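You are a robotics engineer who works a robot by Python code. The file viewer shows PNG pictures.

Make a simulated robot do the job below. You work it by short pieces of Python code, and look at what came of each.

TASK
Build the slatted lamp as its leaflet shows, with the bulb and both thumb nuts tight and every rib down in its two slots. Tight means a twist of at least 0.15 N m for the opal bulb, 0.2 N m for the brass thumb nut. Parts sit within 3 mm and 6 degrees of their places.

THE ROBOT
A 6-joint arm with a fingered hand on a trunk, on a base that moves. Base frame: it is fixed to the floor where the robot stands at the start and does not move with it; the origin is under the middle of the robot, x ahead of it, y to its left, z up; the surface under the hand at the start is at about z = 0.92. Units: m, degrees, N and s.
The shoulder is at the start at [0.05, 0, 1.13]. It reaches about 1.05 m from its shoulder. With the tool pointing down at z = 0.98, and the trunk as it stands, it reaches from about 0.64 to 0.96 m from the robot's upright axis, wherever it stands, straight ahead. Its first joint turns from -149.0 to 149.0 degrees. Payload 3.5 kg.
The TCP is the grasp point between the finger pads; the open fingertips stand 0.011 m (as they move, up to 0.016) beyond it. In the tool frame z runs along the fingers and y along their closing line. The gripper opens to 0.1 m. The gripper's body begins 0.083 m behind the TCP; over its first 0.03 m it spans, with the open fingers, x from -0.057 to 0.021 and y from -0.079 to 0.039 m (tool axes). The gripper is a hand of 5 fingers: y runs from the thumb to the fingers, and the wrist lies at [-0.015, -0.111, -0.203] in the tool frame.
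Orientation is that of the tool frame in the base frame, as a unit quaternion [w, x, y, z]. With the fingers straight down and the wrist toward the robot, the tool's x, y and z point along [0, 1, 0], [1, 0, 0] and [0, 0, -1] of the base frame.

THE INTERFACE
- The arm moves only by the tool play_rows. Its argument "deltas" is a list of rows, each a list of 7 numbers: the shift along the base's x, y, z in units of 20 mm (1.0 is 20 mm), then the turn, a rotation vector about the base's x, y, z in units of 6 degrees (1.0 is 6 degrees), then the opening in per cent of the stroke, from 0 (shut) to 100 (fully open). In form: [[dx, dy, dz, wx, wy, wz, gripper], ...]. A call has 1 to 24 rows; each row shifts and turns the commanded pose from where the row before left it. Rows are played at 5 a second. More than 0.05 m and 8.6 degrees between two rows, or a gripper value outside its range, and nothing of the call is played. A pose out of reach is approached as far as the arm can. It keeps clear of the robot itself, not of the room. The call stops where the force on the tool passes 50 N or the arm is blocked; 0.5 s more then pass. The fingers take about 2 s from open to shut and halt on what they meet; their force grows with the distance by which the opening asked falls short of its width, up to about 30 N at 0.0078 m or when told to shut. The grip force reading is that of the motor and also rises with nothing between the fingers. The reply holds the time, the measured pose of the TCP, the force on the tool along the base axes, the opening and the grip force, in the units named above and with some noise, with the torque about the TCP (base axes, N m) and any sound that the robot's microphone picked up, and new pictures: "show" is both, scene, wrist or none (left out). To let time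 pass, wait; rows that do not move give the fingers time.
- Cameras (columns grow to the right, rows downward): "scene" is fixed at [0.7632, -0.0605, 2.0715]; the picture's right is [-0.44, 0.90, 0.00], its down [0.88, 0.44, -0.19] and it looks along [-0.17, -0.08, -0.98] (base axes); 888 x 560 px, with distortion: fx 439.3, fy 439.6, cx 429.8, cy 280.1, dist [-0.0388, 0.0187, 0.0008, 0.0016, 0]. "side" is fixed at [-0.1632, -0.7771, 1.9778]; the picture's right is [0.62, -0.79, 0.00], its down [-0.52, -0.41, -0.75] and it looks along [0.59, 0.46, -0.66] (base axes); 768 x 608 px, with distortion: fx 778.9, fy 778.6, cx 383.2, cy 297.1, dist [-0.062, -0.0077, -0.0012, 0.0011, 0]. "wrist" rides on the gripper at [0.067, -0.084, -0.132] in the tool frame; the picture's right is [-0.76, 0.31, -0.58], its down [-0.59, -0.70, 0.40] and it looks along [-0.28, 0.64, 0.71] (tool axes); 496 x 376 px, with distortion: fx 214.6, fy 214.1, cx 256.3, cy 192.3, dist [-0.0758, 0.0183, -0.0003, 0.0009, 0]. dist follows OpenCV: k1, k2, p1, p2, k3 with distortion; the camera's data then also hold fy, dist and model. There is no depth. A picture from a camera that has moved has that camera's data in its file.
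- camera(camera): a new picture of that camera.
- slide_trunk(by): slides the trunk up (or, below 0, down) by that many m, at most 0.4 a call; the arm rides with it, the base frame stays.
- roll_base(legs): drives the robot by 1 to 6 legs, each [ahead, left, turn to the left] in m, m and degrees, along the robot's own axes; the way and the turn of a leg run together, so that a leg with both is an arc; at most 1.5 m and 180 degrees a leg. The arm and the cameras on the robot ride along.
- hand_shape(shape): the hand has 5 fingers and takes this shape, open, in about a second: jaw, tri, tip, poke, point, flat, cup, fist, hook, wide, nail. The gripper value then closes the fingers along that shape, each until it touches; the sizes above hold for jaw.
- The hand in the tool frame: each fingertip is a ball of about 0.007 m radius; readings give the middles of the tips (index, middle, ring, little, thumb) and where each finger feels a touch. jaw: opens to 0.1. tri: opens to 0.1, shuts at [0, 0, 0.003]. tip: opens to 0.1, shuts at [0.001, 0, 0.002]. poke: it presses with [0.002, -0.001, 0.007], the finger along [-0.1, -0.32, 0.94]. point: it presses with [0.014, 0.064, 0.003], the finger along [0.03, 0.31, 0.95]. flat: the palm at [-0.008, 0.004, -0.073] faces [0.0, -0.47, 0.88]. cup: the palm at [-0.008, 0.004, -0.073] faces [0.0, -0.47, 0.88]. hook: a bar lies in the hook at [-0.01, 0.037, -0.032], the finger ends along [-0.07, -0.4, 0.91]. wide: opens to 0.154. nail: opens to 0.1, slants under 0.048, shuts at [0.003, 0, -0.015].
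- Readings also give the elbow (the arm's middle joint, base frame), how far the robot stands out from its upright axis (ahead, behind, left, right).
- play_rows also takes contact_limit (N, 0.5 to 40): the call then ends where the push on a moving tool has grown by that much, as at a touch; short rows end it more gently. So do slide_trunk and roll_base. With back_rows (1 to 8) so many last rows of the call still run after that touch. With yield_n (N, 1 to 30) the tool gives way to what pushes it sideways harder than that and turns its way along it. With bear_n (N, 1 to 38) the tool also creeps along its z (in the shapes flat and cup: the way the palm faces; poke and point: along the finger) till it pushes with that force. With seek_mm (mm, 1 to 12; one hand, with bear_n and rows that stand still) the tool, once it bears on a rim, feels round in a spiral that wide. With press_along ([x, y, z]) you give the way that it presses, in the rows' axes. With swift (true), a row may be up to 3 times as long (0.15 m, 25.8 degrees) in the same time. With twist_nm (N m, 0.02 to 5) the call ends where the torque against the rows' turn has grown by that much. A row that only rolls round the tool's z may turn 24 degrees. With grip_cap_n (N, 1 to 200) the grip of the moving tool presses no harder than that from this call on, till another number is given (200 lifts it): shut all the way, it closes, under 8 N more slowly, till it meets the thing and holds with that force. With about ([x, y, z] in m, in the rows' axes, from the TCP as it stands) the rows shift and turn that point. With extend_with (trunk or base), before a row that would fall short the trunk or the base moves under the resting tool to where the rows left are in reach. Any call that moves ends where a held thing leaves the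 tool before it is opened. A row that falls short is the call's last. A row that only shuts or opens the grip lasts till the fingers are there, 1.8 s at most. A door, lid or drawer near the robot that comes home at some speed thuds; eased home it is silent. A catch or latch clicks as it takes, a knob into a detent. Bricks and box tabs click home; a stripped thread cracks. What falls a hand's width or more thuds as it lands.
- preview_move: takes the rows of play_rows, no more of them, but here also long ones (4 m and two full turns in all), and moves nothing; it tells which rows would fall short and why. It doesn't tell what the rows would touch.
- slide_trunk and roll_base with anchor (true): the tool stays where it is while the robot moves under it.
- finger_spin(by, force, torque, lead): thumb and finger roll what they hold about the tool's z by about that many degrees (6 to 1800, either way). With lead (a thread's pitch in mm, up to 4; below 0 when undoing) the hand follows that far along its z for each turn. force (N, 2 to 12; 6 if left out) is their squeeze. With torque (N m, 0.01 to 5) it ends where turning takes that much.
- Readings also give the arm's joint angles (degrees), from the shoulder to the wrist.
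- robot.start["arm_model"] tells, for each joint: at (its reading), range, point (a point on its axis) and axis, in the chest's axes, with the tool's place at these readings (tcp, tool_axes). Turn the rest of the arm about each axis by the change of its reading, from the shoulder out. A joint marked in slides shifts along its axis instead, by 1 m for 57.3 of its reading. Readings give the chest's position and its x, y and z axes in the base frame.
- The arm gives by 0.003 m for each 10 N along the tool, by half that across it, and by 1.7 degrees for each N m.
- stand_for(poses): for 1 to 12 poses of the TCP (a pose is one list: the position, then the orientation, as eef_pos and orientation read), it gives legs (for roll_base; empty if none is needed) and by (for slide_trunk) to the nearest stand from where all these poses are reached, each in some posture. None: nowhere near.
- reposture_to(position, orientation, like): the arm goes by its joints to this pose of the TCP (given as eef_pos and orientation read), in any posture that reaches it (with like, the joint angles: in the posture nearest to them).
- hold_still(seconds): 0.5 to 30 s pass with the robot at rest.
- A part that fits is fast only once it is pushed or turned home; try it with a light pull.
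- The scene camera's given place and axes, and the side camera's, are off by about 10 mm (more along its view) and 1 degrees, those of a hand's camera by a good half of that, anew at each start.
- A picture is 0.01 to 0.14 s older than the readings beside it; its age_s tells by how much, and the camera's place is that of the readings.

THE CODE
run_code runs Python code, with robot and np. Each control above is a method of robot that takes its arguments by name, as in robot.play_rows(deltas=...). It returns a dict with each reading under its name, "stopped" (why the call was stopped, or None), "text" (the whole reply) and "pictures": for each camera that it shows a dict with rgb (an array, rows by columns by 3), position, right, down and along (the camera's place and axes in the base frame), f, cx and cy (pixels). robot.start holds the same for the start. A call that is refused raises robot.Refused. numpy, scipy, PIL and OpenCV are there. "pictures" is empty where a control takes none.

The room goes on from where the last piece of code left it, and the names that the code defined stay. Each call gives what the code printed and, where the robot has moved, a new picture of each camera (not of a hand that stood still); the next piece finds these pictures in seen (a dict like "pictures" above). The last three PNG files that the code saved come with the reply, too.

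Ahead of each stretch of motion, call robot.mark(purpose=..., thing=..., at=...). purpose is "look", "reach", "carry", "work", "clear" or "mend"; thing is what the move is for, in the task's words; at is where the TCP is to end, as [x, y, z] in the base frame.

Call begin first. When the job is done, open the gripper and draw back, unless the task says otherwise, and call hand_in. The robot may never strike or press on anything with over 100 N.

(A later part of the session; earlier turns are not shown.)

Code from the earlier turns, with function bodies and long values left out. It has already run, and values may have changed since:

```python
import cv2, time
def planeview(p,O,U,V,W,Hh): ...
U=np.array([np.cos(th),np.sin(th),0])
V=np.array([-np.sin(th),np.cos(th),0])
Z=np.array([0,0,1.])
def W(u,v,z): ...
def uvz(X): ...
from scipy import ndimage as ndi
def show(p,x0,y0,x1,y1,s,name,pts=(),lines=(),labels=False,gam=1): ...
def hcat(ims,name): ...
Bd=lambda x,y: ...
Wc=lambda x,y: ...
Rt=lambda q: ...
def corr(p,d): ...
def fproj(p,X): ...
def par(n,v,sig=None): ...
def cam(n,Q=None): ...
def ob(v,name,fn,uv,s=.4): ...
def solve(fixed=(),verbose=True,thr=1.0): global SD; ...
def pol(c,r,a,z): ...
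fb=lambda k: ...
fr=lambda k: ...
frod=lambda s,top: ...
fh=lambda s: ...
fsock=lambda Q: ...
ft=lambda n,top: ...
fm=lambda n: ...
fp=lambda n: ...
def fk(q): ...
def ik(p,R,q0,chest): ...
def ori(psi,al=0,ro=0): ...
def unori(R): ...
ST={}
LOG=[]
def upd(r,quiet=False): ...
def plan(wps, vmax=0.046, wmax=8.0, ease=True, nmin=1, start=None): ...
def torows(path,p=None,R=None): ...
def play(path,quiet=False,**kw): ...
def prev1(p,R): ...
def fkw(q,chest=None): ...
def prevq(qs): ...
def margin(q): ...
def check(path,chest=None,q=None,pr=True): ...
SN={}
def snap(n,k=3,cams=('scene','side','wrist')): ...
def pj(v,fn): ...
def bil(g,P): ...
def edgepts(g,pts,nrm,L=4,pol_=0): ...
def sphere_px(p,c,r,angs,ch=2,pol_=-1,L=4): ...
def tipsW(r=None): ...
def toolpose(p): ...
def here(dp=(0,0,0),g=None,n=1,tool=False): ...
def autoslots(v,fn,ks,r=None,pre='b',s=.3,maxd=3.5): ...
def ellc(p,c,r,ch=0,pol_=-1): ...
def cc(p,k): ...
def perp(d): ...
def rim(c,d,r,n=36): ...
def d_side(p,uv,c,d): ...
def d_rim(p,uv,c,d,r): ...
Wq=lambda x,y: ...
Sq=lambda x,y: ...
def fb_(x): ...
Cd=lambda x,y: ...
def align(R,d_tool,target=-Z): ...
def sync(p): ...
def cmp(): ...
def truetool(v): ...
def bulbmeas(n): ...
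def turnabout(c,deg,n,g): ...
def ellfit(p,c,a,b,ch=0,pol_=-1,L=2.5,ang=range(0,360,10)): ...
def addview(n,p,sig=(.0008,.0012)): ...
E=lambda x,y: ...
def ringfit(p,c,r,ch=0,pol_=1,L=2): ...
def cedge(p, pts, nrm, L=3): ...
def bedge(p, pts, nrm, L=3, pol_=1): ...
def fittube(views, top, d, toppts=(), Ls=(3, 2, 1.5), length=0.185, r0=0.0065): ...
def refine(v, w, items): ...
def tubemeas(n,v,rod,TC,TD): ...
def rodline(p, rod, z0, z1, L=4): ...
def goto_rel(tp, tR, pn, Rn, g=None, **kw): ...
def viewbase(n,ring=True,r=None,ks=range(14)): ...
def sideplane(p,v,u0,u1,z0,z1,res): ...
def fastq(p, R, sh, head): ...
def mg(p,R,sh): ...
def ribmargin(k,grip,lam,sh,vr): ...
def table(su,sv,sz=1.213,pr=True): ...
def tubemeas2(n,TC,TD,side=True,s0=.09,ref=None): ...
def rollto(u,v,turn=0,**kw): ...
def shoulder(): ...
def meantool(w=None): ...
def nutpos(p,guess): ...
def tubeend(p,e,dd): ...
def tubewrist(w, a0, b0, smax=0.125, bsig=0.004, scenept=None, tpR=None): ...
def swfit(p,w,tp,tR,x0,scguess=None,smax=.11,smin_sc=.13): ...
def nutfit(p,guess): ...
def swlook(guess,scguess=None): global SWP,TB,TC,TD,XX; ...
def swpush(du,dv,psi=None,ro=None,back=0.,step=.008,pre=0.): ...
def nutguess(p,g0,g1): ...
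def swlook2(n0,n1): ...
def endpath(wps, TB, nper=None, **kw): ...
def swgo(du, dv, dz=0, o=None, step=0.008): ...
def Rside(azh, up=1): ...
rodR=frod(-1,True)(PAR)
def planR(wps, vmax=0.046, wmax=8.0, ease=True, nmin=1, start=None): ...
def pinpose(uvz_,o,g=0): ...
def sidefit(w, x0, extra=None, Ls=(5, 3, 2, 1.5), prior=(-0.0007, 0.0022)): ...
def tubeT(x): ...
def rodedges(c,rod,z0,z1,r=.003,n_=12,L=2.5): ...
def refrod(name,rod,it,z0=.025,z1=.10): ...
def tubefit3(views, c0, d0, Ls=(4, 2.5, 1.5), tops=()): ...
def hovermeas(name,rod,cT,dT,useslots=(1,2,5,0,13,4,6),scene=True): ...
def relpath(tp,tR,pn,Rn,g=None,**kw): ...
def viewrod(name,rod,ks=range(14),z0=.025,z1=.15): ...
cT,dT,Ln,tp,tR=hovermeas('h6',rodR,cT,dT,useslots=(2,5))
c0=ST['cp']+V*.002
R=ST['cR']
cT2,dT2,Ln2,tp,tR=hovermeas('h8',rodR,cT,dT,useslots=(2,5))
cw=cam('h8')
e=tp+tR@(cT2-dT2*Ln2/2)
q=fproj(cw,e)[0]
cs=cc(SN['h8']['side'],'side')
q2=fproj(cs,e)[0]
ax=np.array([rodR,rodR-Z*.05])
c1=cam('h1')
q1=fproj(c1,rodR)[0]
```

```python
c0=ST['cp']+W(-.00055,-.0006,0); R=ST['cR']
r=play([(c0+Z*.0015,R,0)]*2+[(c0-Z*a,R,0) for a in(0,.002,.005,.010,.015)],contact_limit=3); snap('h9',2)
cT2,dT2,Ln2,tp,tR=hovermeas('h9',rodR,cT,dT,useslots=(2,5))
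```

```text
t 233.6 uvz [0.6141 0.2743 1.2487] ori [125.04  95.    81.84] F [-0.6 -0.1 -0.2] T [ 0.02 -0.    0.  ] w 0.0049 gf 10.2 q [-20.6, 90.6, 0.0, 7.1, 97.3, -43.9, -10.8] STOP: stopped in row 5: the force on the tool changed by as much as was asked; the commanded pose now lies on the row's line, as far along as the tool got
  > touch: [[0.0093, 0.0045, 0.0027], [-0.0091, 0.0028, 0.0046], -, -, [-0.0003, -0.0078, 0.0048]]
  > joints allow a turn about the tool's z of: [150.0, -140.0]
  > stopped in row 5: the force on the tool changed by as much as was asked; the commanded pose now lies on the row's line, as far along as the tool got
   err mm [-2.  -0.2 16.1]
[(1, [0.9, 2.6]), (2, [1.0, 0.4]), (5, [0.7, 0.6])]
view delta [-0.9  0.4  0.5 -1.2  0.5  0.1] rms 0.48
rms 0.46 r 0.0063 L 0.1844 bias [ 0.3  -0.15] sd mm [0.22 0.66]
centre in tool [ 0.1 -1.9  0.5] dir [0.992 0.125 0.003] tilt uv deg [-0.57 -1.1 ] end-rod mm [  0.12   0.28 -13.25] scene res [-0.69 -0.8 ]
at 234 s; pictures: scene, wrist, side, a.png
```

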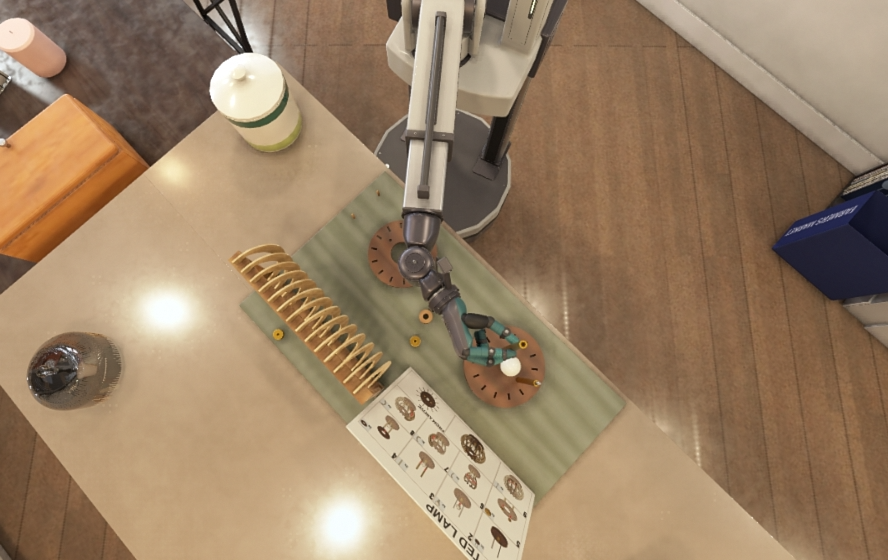

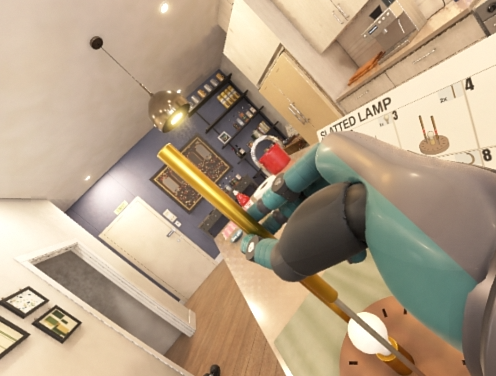

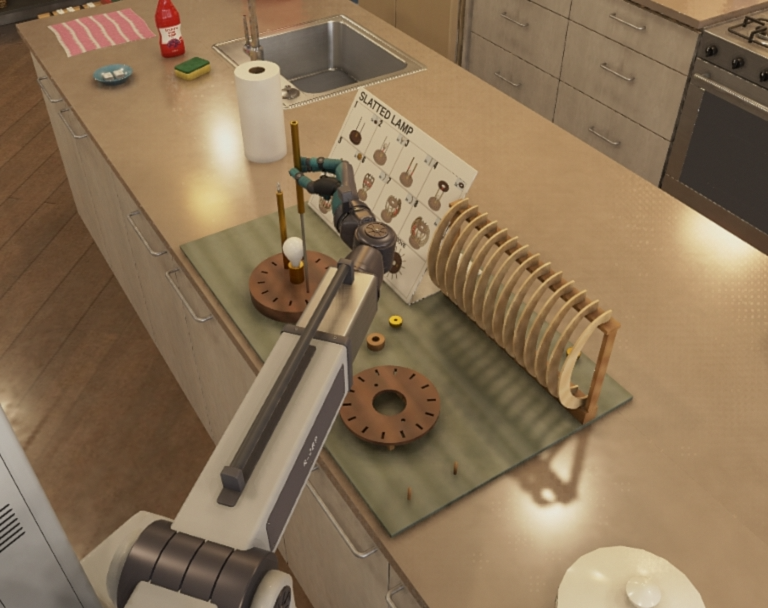

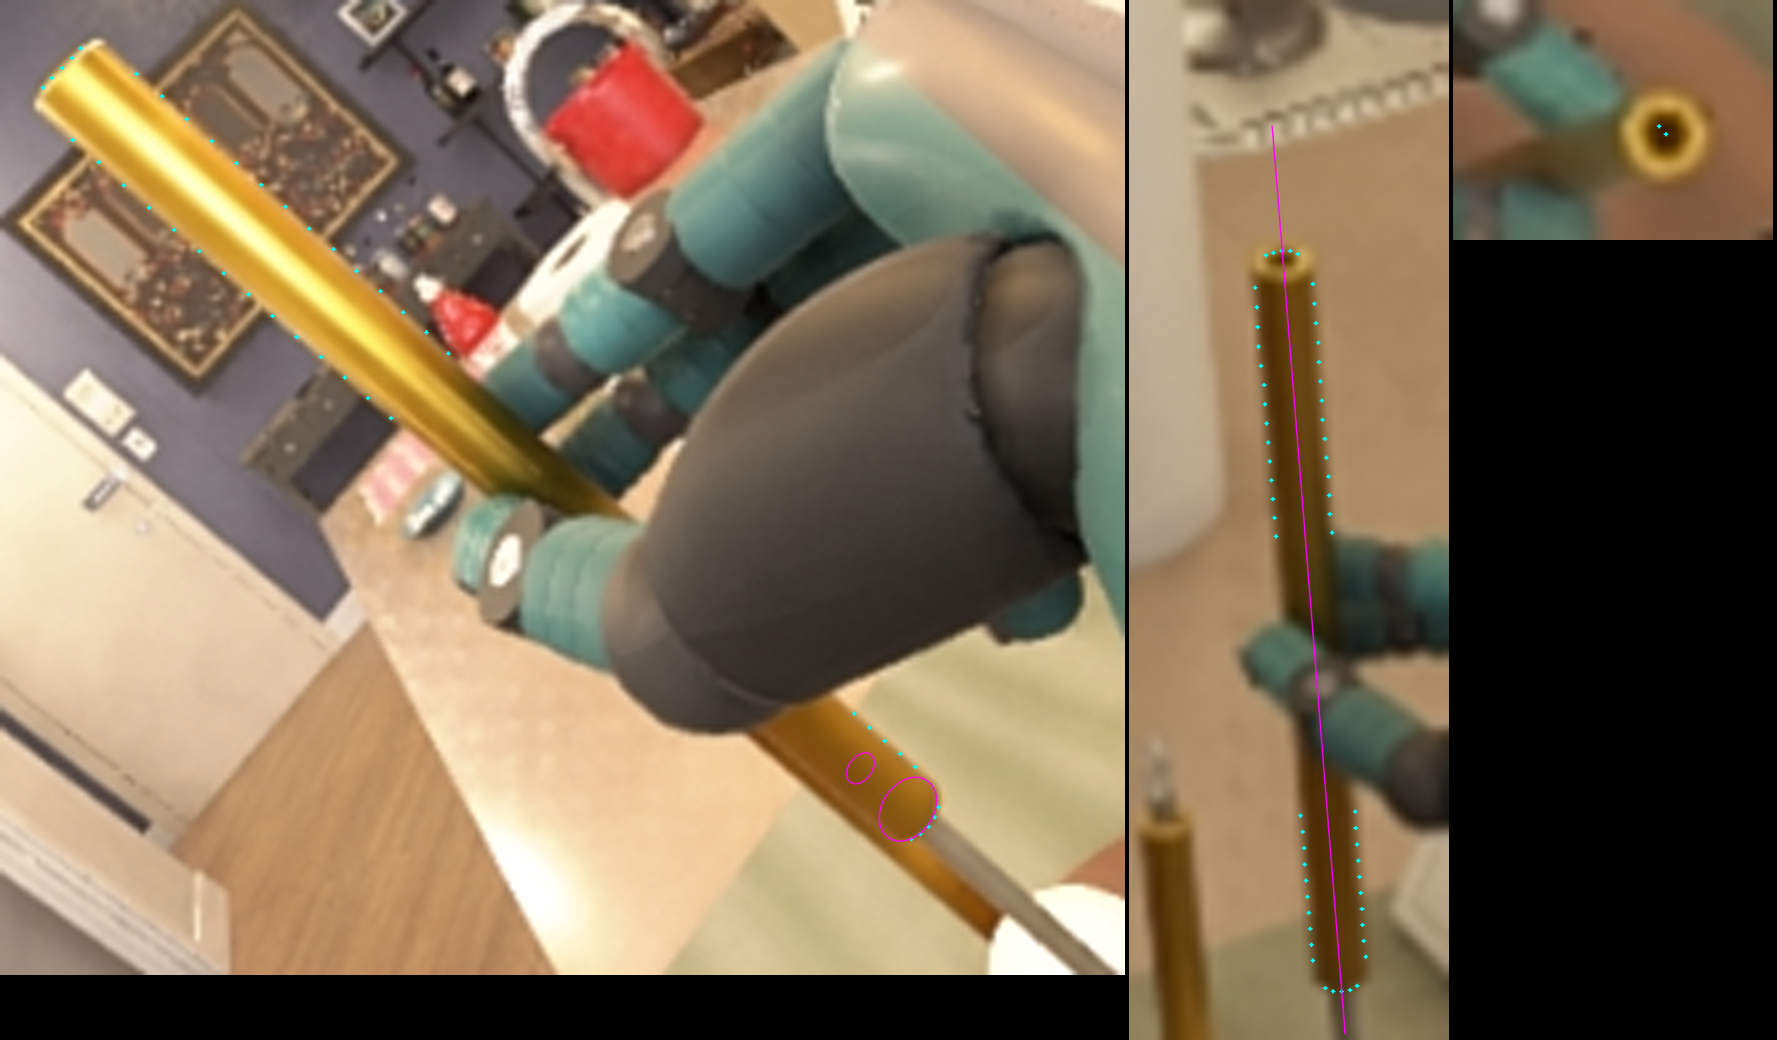

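```python
c0=ST['cp']+W(-.0005,-.0008,.002); R=ST['cR']
r=play([(c0,R,0)]*3); snap('h10',2)
cT2,dT2,Ln2,tp,tR=hovermeas('h10',rodR,cT,dT,useslots=(2,5))
```

```text
t 234.3 uvz [0.6154 0.2748 1.2484] ori [125.04  95.    81.84] F [-0.5  0.  -1. ] T [-0.01 -0.   -0.02] w 0.0049 gf 9.8 q [-20.5, 90.8, 0.0, 7.1, 97.1, -43.9, -10.5]  
  > mean force: [-0.14, -0.09, -1.46]
  > touch: [[0.0077, 0.0056, 0.002], [-0.0089, 0.003, 0.0051], -, -, [-0.0011, -0.0073, 0.0042]]
  > joints allow a turn about the tool's z of: [150.0, -140.0]
   err mm [ 1.8  1.4 -2.3]
[(1, [0.7, 2.2]), (2, [0.8, 0.2]), (5, [0.5, 0.5])]
view delta [-0.8  0.7  0.5 -1.3  0.1  0.2] rms 0.52
rms 0.48 r 0.0063 L 0.1840 bias [ 0.27 -0.15] sd mm [0.23 0.66]
centre in tool [-0.4 -2.1  0.2] dir [ 0.992  0.123 -0.003] tilt uv deg [-0.49 -1.42] end-rod mm [  0.26   0.32 -12.35] scene res [-0.64 -0.74]
at 234 s; pictures: scene, wrist, side, a.png
```

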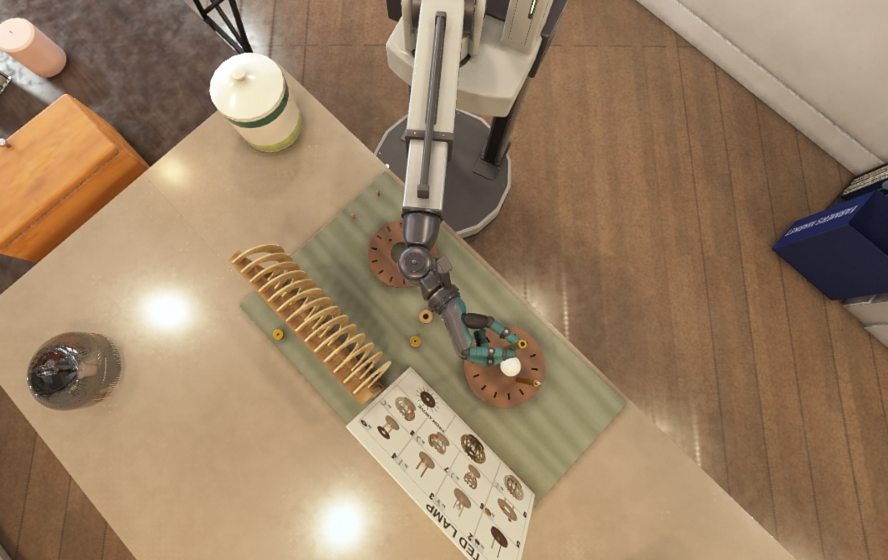

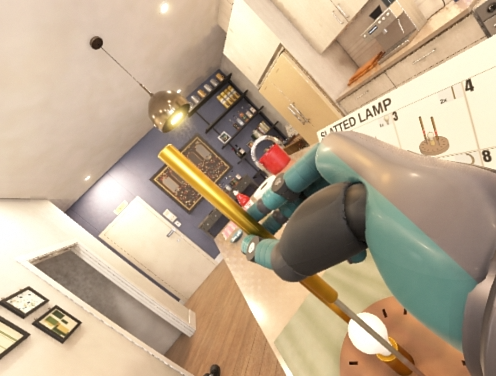

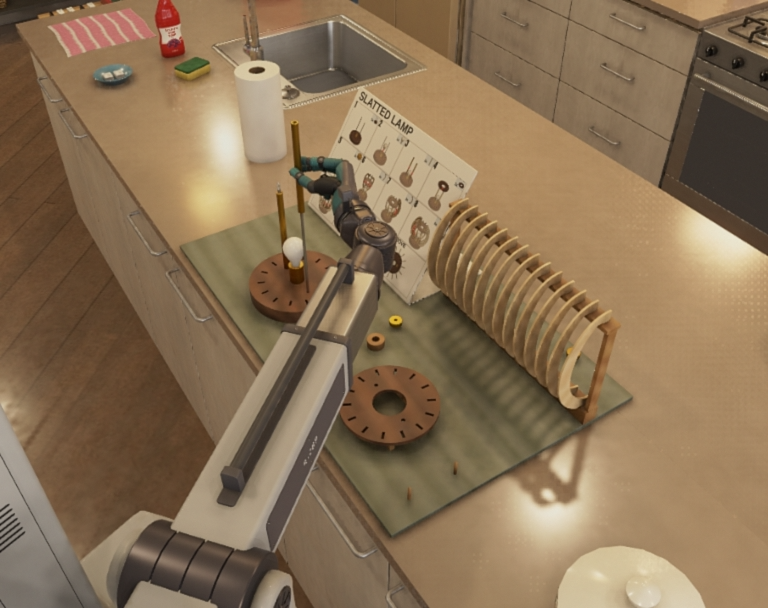

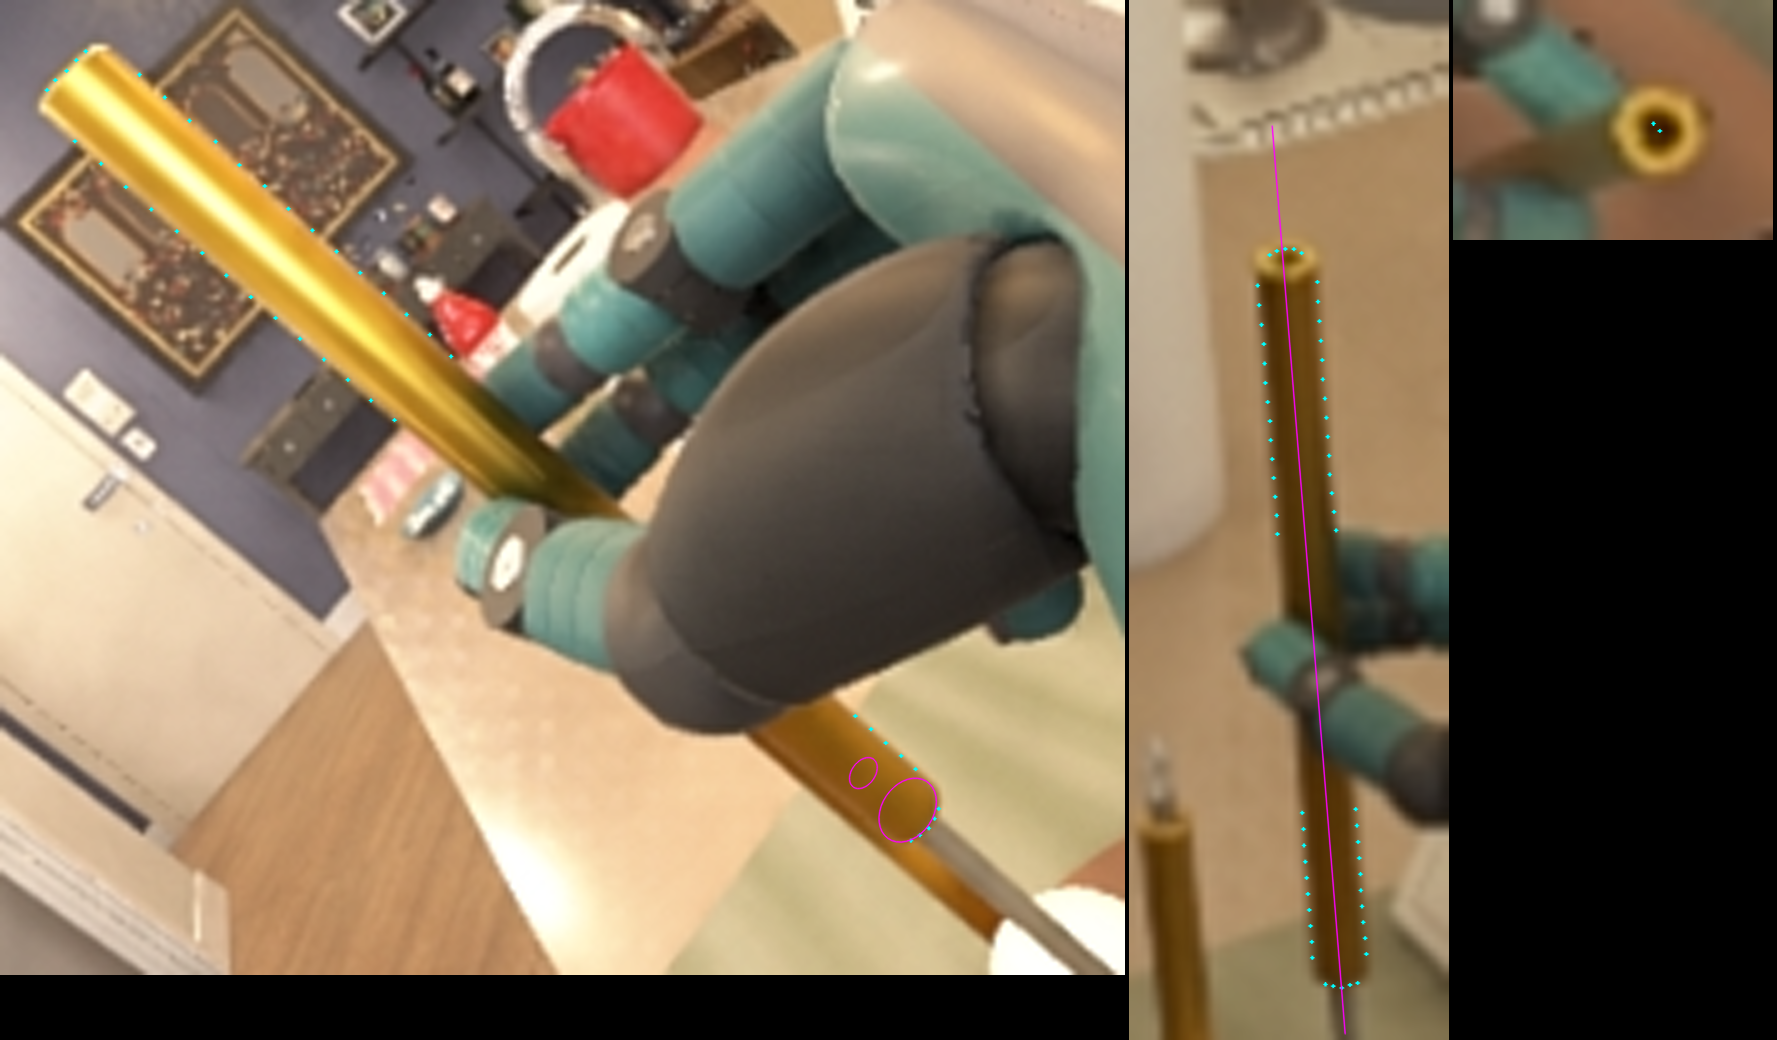

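```python
for l in LOG:
    if 93<l['time']<112: print(l['time'],uvz(l['eef_pos']).round(4),uvz(l['contact_force']).round(1),(l['stopped'] or '')[:50])
for nm in('h7','h8','h9','h10'):
    cw=cam(nm); cs=cc(SN[nm]['side'],'side'); Cs,mids,es=rodedges(cs,rodR,.022,.06); Cc,mid,ee=rodedges(cw,rodR,.025,.06)
    _,mt,_=rodedges(cs,rodR,-.012,.008,r=.0061,n_=8); Ct=np.array([rodR-Z*a for a in np.linspace(-.012,.008,8)])
    print(nm,'side rod',np.median((mids-fproj(cs,Cs))[:,0]).round(2),'tube',np.median((mt-fproj(cs,Ct))[:,0]).round(2),'rod width',np.median(np.linalg.norm(es[0]-es[1],axis=1)).round(2),np.median(np.linalg.norm(ee[0]-ee[1],axis=1)).round(2),'wrist rod',np.median(mid-fproj(cw,Cc),0).round(2))
```

```text
93.3 [ 0.5205 -0.2159  1.0956] [ 0.5  0.2 -0.1] 
94.2 [ 0.5205 -0.2159  1.0953] [ 0.2  0.7 -0.2] 
95.7 [ 0.5201 -0.2175  1.1411] [-0.1  0.8 -0.9] 
100.4 [0.6125 0.3673 1.3426] [-0.9  0.  -0.6] 
101.1 [0.6053 0.3681 1.3377] [-0.3 -0.4  0. ] 
102.4 [0.6076 0.3706 1.3326] [-1.6 -0.  -1. ] stopped in row 4: the force on the tool changed by
104.2 [0.6079 0.3712 1.3143] [ 0.1 -0.7 -1. ] 
106.7 [0.6097 0.3691 1.1356] [ 0.2 -1.1  0.1] 
108.2 [0.6076 0.3682 1.1258] [ 0.2 -0.3 -0.2] stopped in row 5: the force on the tool changed by
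110.6 [0.6083 0.3695 1.1941] [0.1 0.4 1. ] 
h7 side rod -0.05 tube 0.05 rod width 2.73 6.29 wrist rod [ 0.03 -0.04]
h8 side rod -0.0 tube 0.2 rod width 2.84 6.44 wrist rod [ 0.03 -0.04]
h9 side rod -0.0 tube 0.02 rod width 2.76 6.5 wrist rod [ 0.01 -0.02]
h10 side rod -0.0 tube 0.1 rod width 2.81 6.43 wrist rod [ 0.01 -0.02]
at 234 s; pictures: none, as the robot has not moved
```

```python
a64=W(np.cos(np.radians(60)),np.sin(np.radians(60)),0)
c0=ST['cp']-a64*.0013+Z*.0005; R=ST['cR']
r=play([(c0,R,0)]*3); snap('h11',2)
cT2,dT2,Ln2,tp,tR=hovermeas('h11',rodR,cT,dT,useslots=(2,5))
```

```text
t 235.0 uvz [0.6146 0.2722 1.2488] ori [125.04  95.    81.84] F [-1.  -0.9 -1.1] T [-0.02 -0.02 -0.02] w 0.0048 gf 9.6 q [-20.5, 90.8, 0.0, 7.1, 97.1, -44.0, -10.5]  
  > mean force: [-0.11, 0.1, -0.82]
  > touch: [[0.0077, 0.0048, 0.0019], [-0.0094, 0.0038, 0.0051], -, -, [-0.0012, -0.0075, 0.0038]]
  > joints allow a turn about the tool's z of: [150.0, -140.0]
   err mm [ 1.6 -0.1 -2.4]
[(2, [0.8, 1.5]), (5, [0.5, 1.4])]
view delta [-0.4 -0.6  0.7 -2.   0.8  0.7] rms 0.46
rms 0.47 r 0.0063 L 0.1839 bias [ 0.27 -0.15] sd mm [0.22 0.66]
centre in tool [-0.5 -2.2  0.1] dir [ 0.994  0.112 -0.012] tilt uv deg [-0.81 -2.21] end-rod mm [  0.17  -0.09 -11.7 ] scene res [-0.76 -1.29]
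at 235 s; pictures: scene, wrist, side, a.png
```

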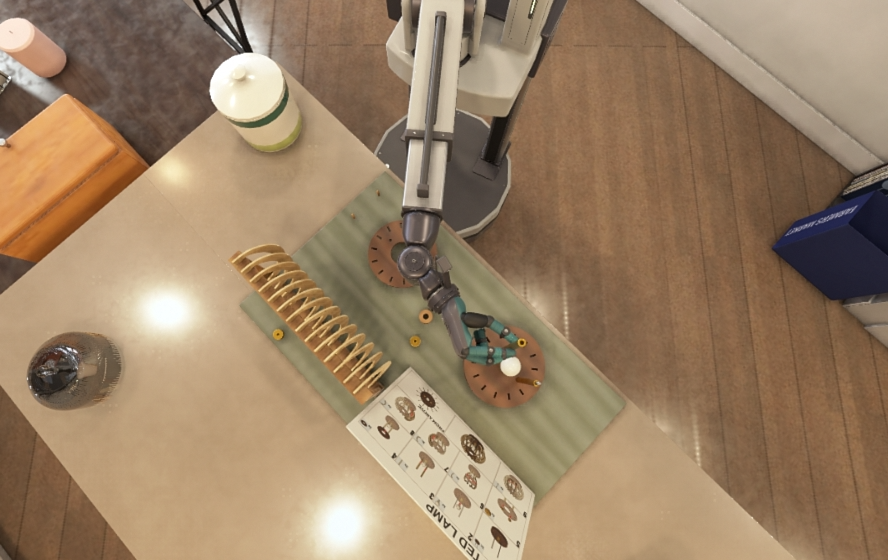

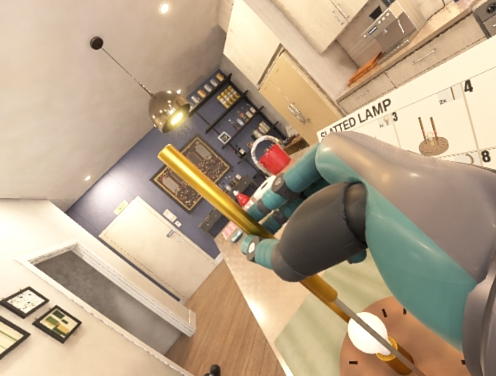

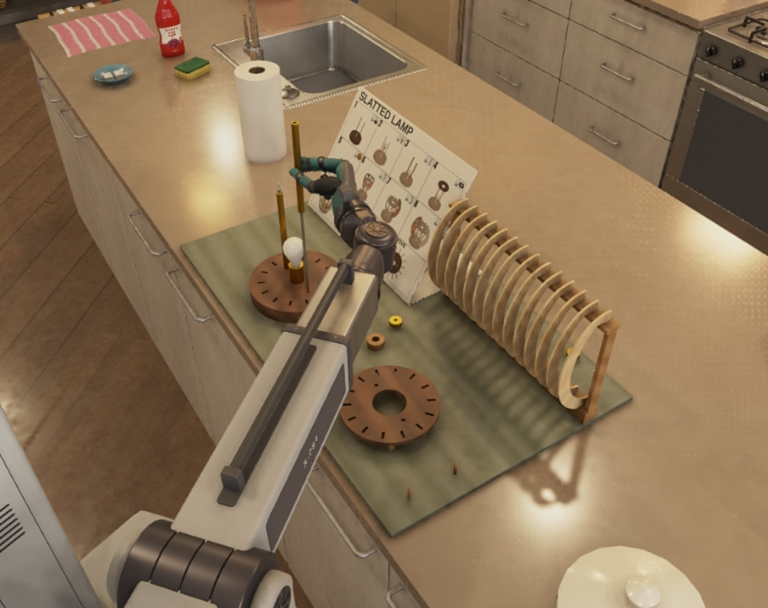

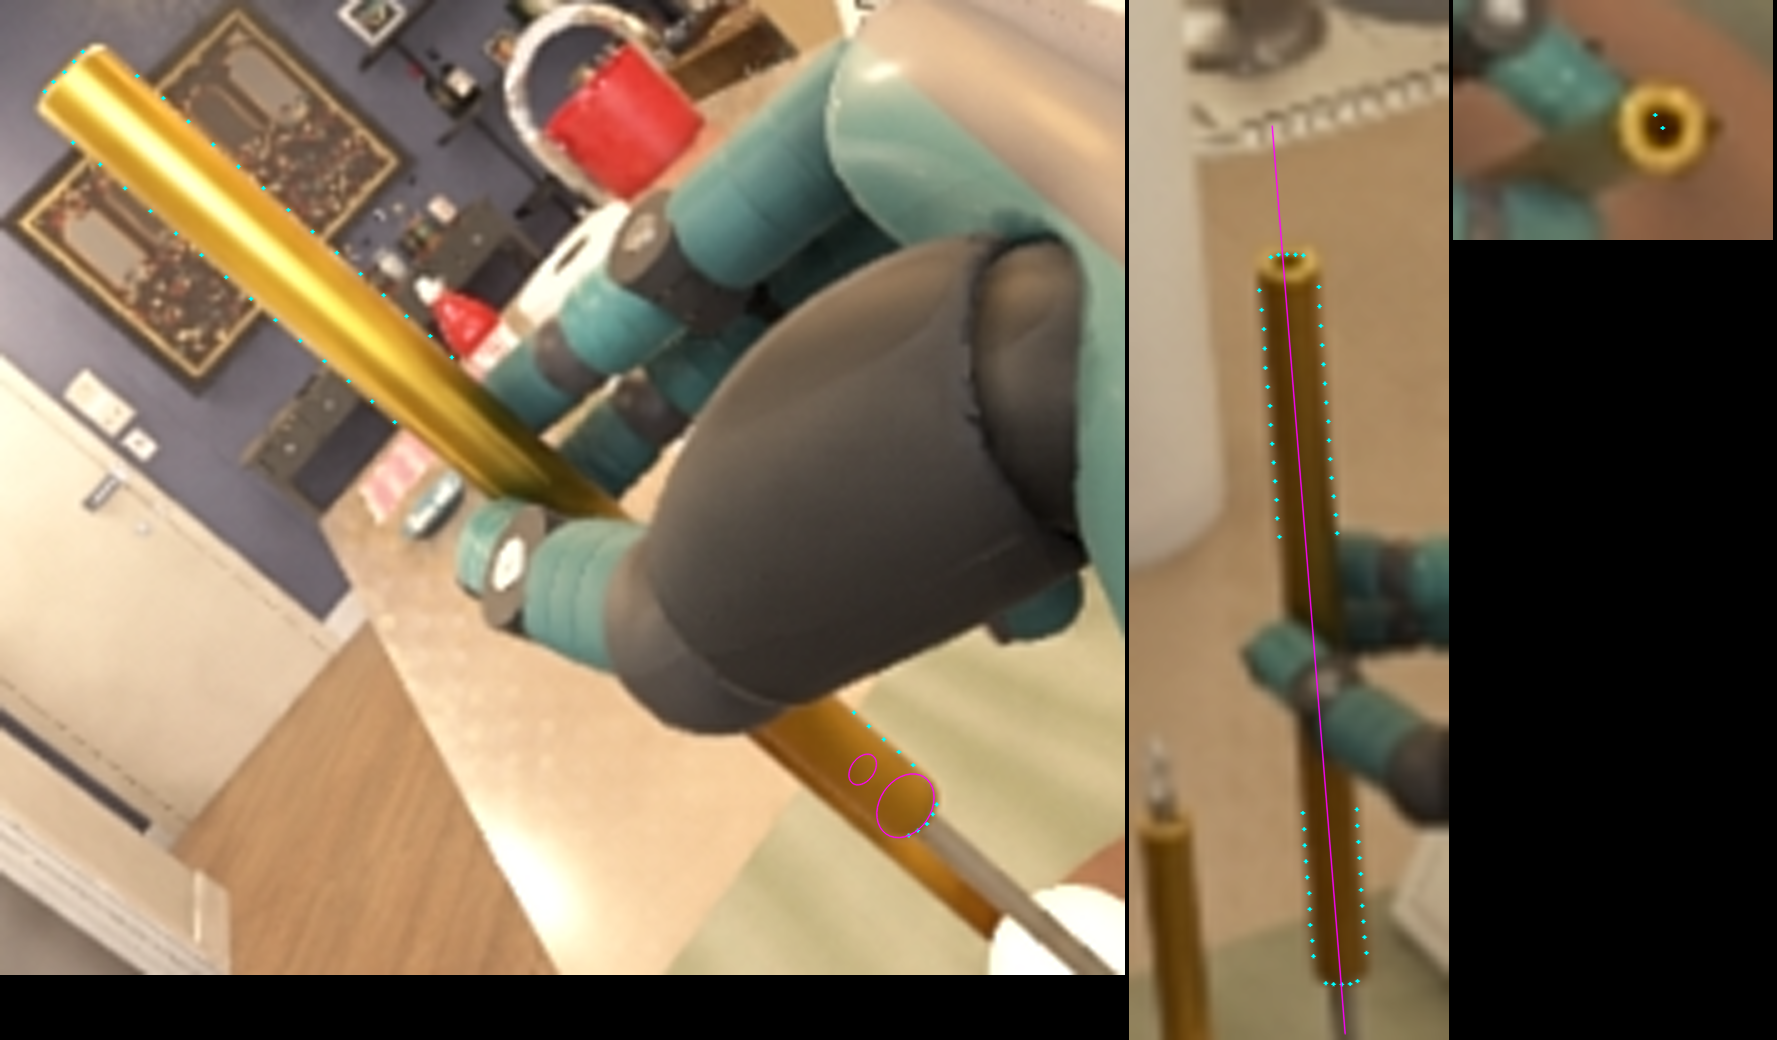

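```python
R=ST['cR']; zfree=ST['p'][2]
for i in range(3):
    up=0 if i==0 else .0022
    c0=ST['cp']-a64*.0006+Z*up
    r=play([(c0,R,0)]*2+[(c0-Z*a,R,0) for a in(.002,.004,.007,.011)],contact_limit=2.2)
    if not r['stopped']: break
snap('h12',2); cT2,dT2,Ln2,tp,tR=hovermeas('h12',rodR,cT,dT,useslots=(2,5))
```

```text
t 236.5 uvz [0.6137 0.2737 1.2487] ori [125.04  95.    81.84] F [-0.4 -0.1 -0.5] T [0.02 0.02 0.03] w 0.0048 gf 10.2 q [-20.5, 90.7, 0.0, 7.0, 97.2, -44.0, -10.7] STOP: stopped in row 5: the force on the tool changed by as much as was asked; the commanded pose now lies on the row's line, as far along as the tool got
  > touch: [[0.0081, 0.0058, 0.0021], [-0.0093, 0.0029, 0.0049], -, -, [-0.0015, -0.0077, 0.0039]]
  > joints allow a turn about the tool's z of: [150.0, -140.0]
  > stopped in row 5: the force on the tool changed by as much as was asked; the commanded pose now lies on the row's line, as far along as the tool got
   err mm [1.1 1.9 8.5]
t 238.0 uvz [0.6136 0.2726 1.2485] ori [125.04  95.    81.84] F [ 0.2  0.3 -0.6] T [-0.04 -0.    0.01] w 0.0045 gf 10.4 q [-20.5, 90.7, 0.0, 7.0, 97.2, -44.0, -10.7] STOP: stopped in row 5: the force on the tool changed by as much as was asked; the commanded pose now lies on the row's line, as far along as the tool got
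  > touch: [[0.0081, 0.0046, 0.0028], [-0.0088, 0.0033, 0.0052], -, -, [-0.0014, -0.0069, 0.0041]]
  > joints allow a turn about the tool's z of: [150.0, -140.0]
  > stopped in row 5: the force on the tool changed by as much as was asked; the commanded pose now lies on the row's line, as far along as the tool got
   err mm [ 0.2 -0.6  8.6]
t 239.6 uvz [0.6133 0.272  1.2482] ori [125.04  95.    81.84] F [-0.1  0.6 -0.7] T [ 0.05 -0.02 -0.01] w 0.0045 gf 10.2 q [-20.5, 90.7, 0.0, 7.0, 97.2, -44.0, -10.7] STOP: stopped in row 5: the force on the tool changed by as much as was asked; the commanded pose now lies on the row's line, as far along as the tool got
  > touch: [[0.0083, 0.005, 0.0018], [-0.0087, 0.0027, 0.0045], -, -, [-0.001, -0.0078, 0.0046]]
  > joints allow a turn about the tool's z of: [150.0, -140.0]
  > stopped in row 5: the force on the tool changed by as much as was asked; the commanded pose now lies on the row's line, as far along as the tool got
   err mm [-0.  -0.1  8.5]
[(1, [-0.6, 2.2]), (2, [-0.2, -0.2]), (5, [-0.1, -0.1])]
view delta [ 0.   0.2 -0.1  0.  -0.4 -0.3] rms 0.21
rms 0.56 r 0.0063 L 0.1843 bias [ 0.21 -0.14] sd mm [0.24 0.69]
centre in tool [-0.9 -2.4 -0.2] dir [ 0.996  0.09  -0.019] tilt uv deg [-1.74 -3.  ] end-rod mm [  0.13   0.11 -13.01] scene res [-0.81 -1.4 ]
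at 240 s; pictures: scene, wrist, side, a.png
```

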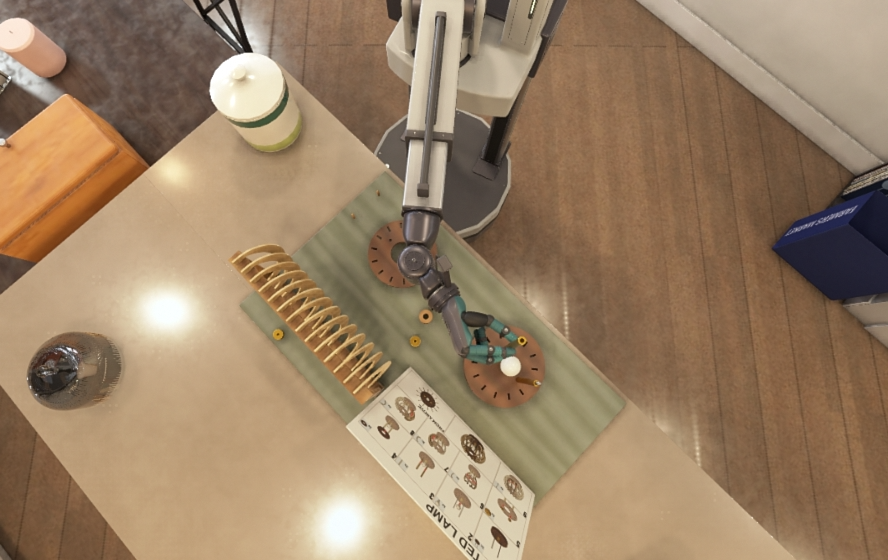

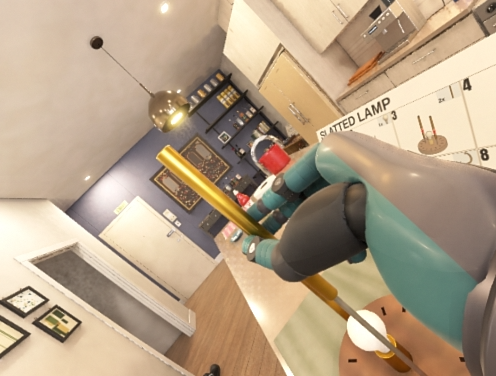

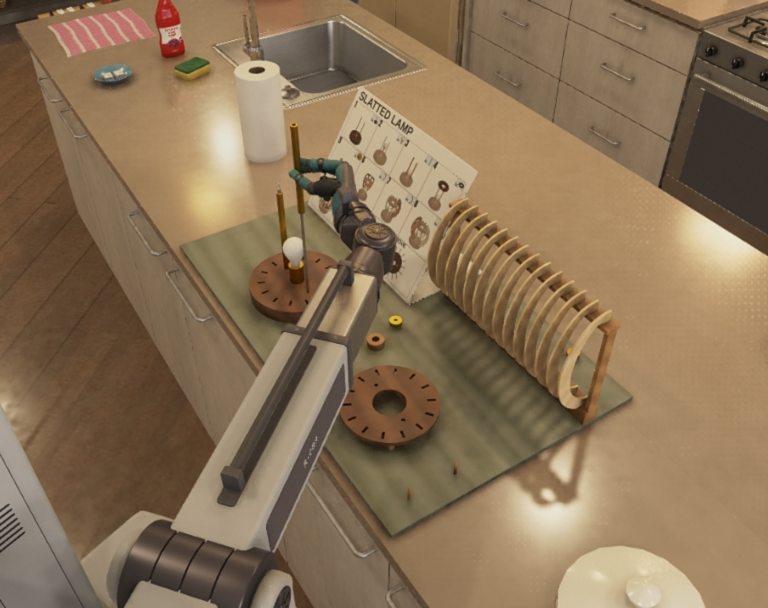

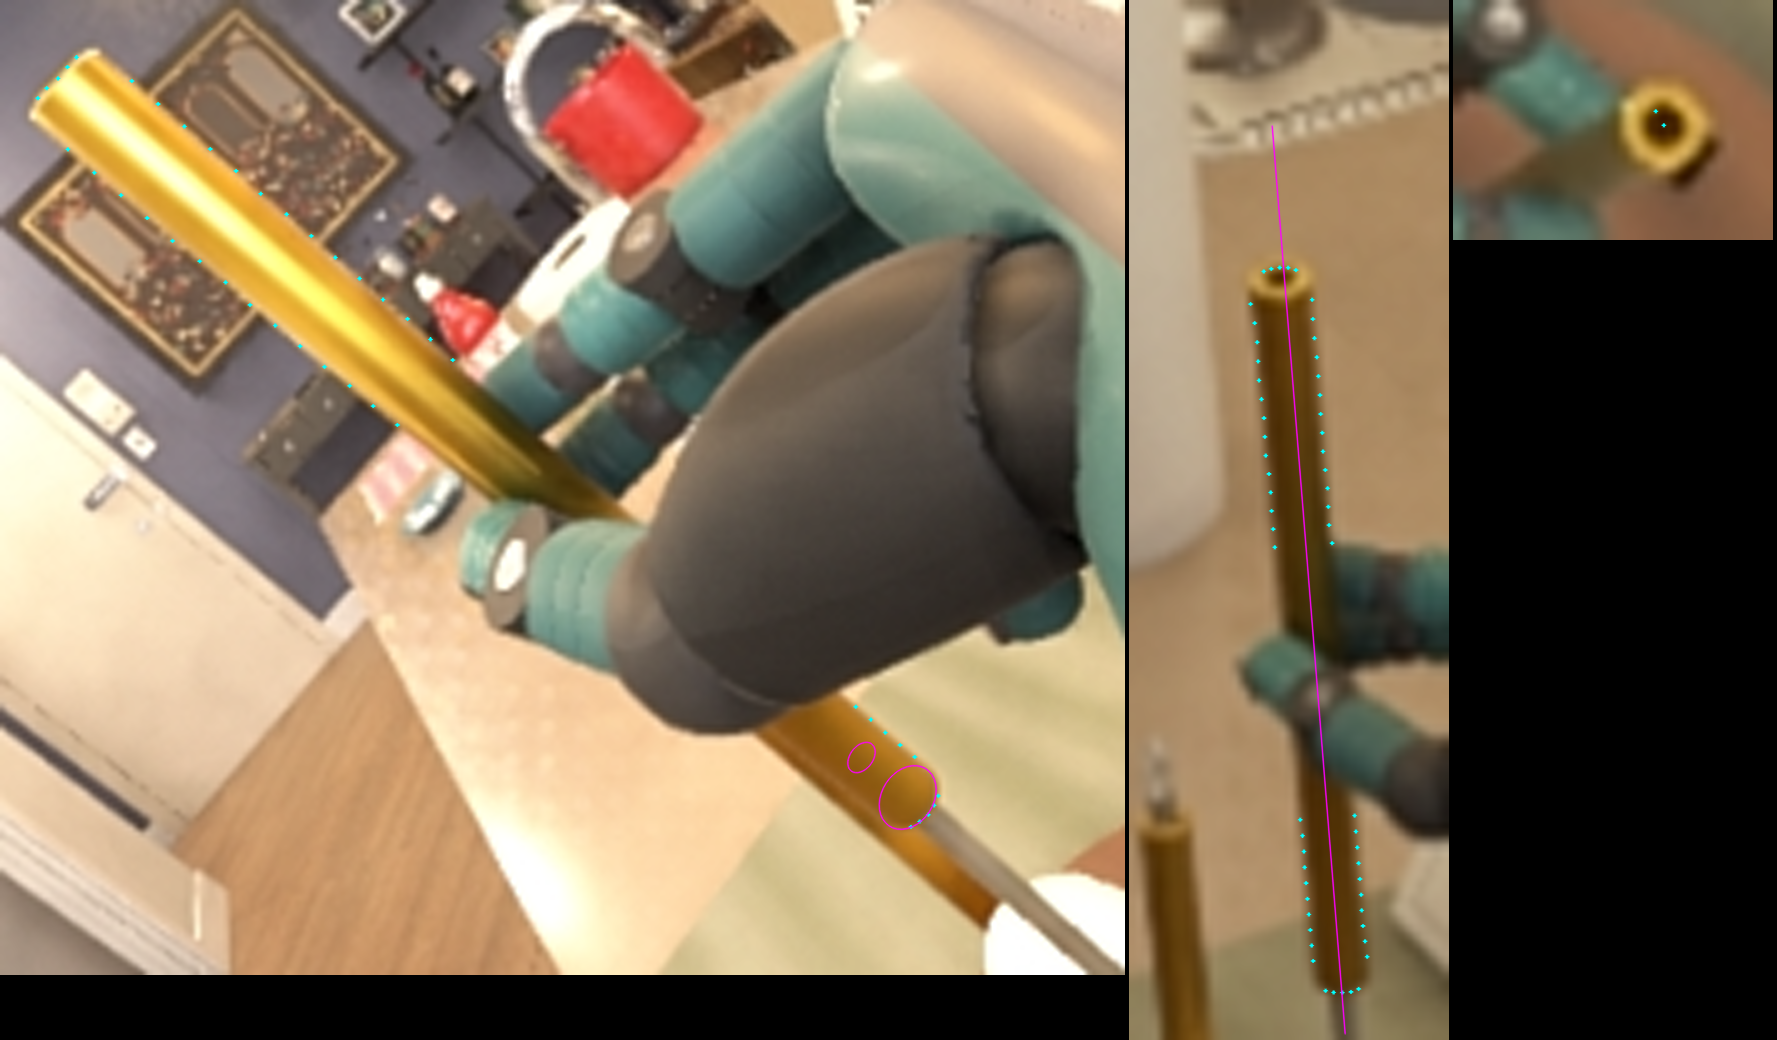

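```python
ims=[];ims2=[]
for nm in('h6','h7','h8','h10','h11','h12'):
    cw=cam(nm); n=np.cross(Z,rodR-cw['position']); n/=np.linalg.norm(n); n*=np.sign(n@U)
    im=planeview(cw,rodR-n*.012+Z*.012,n*.024,-Z*.05,288,600).copy(); cv2.line(im,(144,0),(144,600),(255,0,255),1)
    for a in(0,.015): cv2.line(im,(0,int((.012+a)/.05*600)),(30,int((.012+a)/.05*600)),(0,255,255),1)
    cv2.putText(im,nm,(5,15),0,.5,(255,255,255),1); ims.append(im)
    t=np.arange(.003,.010,.00005); zs=np.linspace(.012,.0,8) if nm!='h6' else np.linspace(.02,.012,8)
    pr=np.mean([bil(cw['rgb'][...,2].astype(float),fproj(cw,rodR+Z*z+np.outer(t,n))) for z in zs],0); print(nm,'right edge mm',(t[np.argmax(ndi.gaussian_filter1d(pr,6,order=1))]*1e3).round(2),'n',uvz(n).round(2))
    cs=cc(SN[nm]['side'],'side'); n=np.cross(rodR-cs['position'],Z); n/=np.linalg.norm(n)
    im=planeview(cs,rodR-n*.012+Z*.012,n*.024,-Z*.05,288,600).copy(); cv2.line(im,(144,0),(144,600),(255,0,255),1); ims2.append(im)
hcat(ims,'a.png'); hcat(ims2,'b.png')
```

```text
h6 right edge mm 6.8 n [ 1.   -0.09  0.  ]
h7 right edge mm 6.0 n [ 1.   -0.09  0.  ]
h8 right edge mm 6.8 n [ 1.   -0.08  0.  ]
h10 right edge mm 6.6 n [ 1.   -0.09  0.  ]
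h11 right edge mm 6.5 n [ 1.   -0.09  0.  ]
h12 right edge mm 6.05 n [ 0.99 -0.1   0.  ]
at 240 s; pictures: a.png, b.png
```

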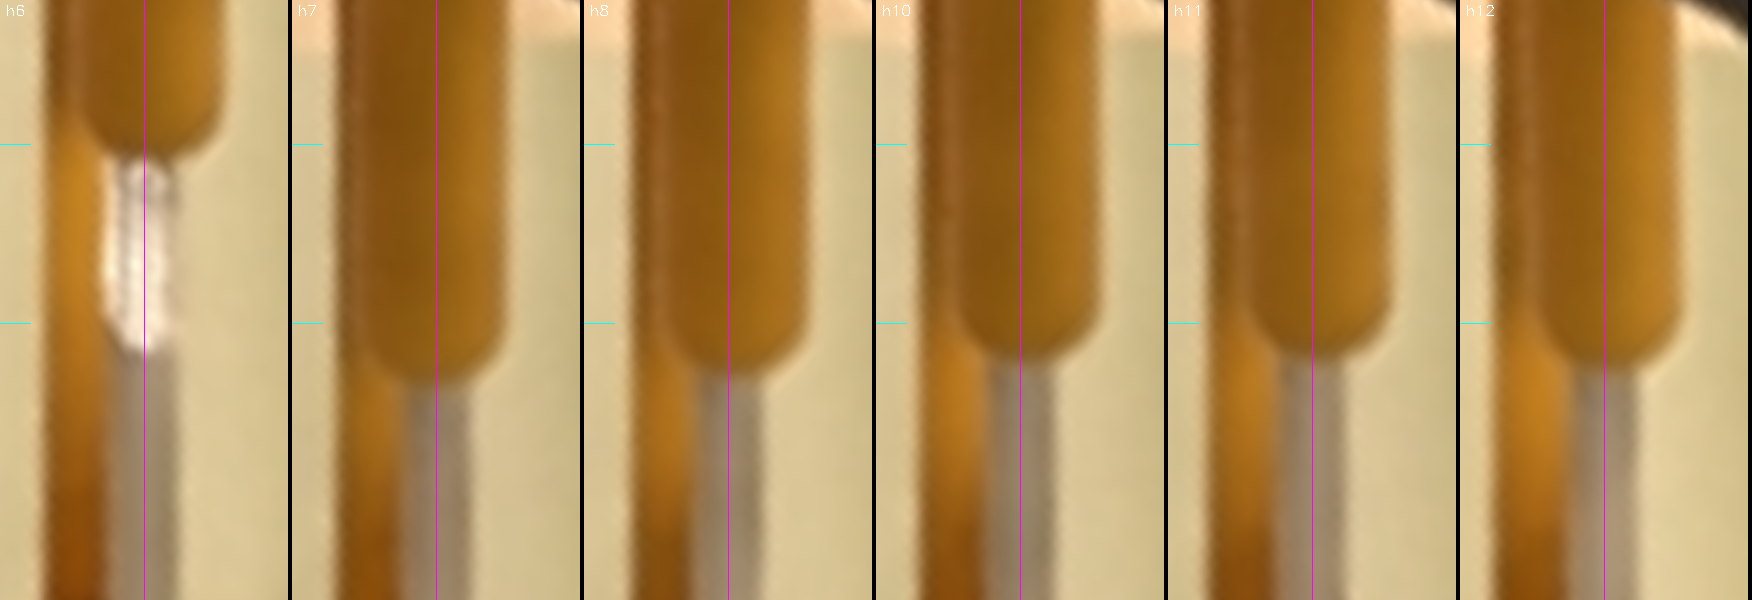

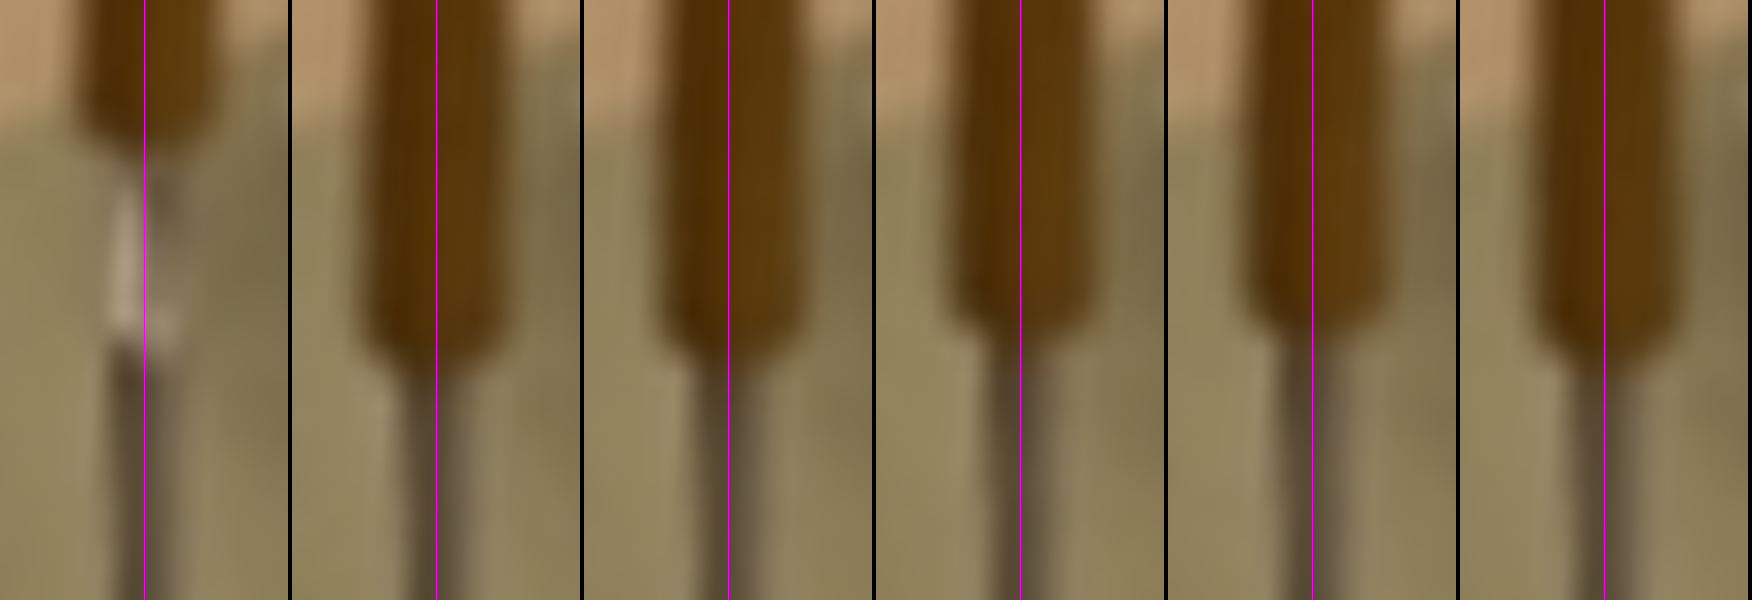

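```python
R=ST['cR']; cen=tp+tR@cT2; off=cen-rodR-W(.0001,.0001,0); off[2]=0; print(uvz(off)*1e3); cv_=ST['cp']-off
an=np.radians(240+np.arange(1,11)*45); rad=np.r_[.0042,[.0034]*9]
pth=[(cv_+W(r_*np.cos(a),r_*np.sin(a),-.0010),R,0) for a,r_ in zip(an,rad)]+[(cv_-Z*.001,R,0)]
r=play(pth)
r=play([(cv_-Z*a,R,0) for a in(.003,.006,.010,.015)],contact_limit=3)
```

```text
[-2.7651 -4.8149  0.    ]
t 242.2 uvz [0.6168 0.2764 1.2481] ori [124.75  94.64  81.9 ] F [-0.6 -0.  -2. ] T [-0.01 -0.03  0.01] w 0.0047 gf 10.3 q [-20.7, 90.6, 0.0, 7.3, 97.3, -43.8, -10.8]  
  > touch: [[0.0083, 0.0056, 0.0038], [-0.0077, 0.0032, 0.004], -, -, [-0.0015, -0.0079, 0.0041]]
  > joints allow a turn about the tool's z of: [150.0, -140.0]
   err mm [ 0.8 -0.4  0.9]
t 243.5 uvz [0.6155 0.2768 1.2328] ori [125.04  95.    81.84] F [ 0.4 -0.7 -0.7] T [0.01 0.   0.01] w 0.0047 gf 9.2 q [-20.7, 89.2, 0.0, 7.2, 98.8, -44.0, -12.8]  
  > touch: [[0.0077, 0.0046, 0.0029], [-0.0079, 0.0032, 0.0037], -, -, [-0.0008, -0.0084, 0.0042]]
  > joints allow a turn about the tool's z of: [150.0, -140.0]
   err mm [-0.5 -0.  -0.4]
at 244 s; pictures: scene, wrist, side
```

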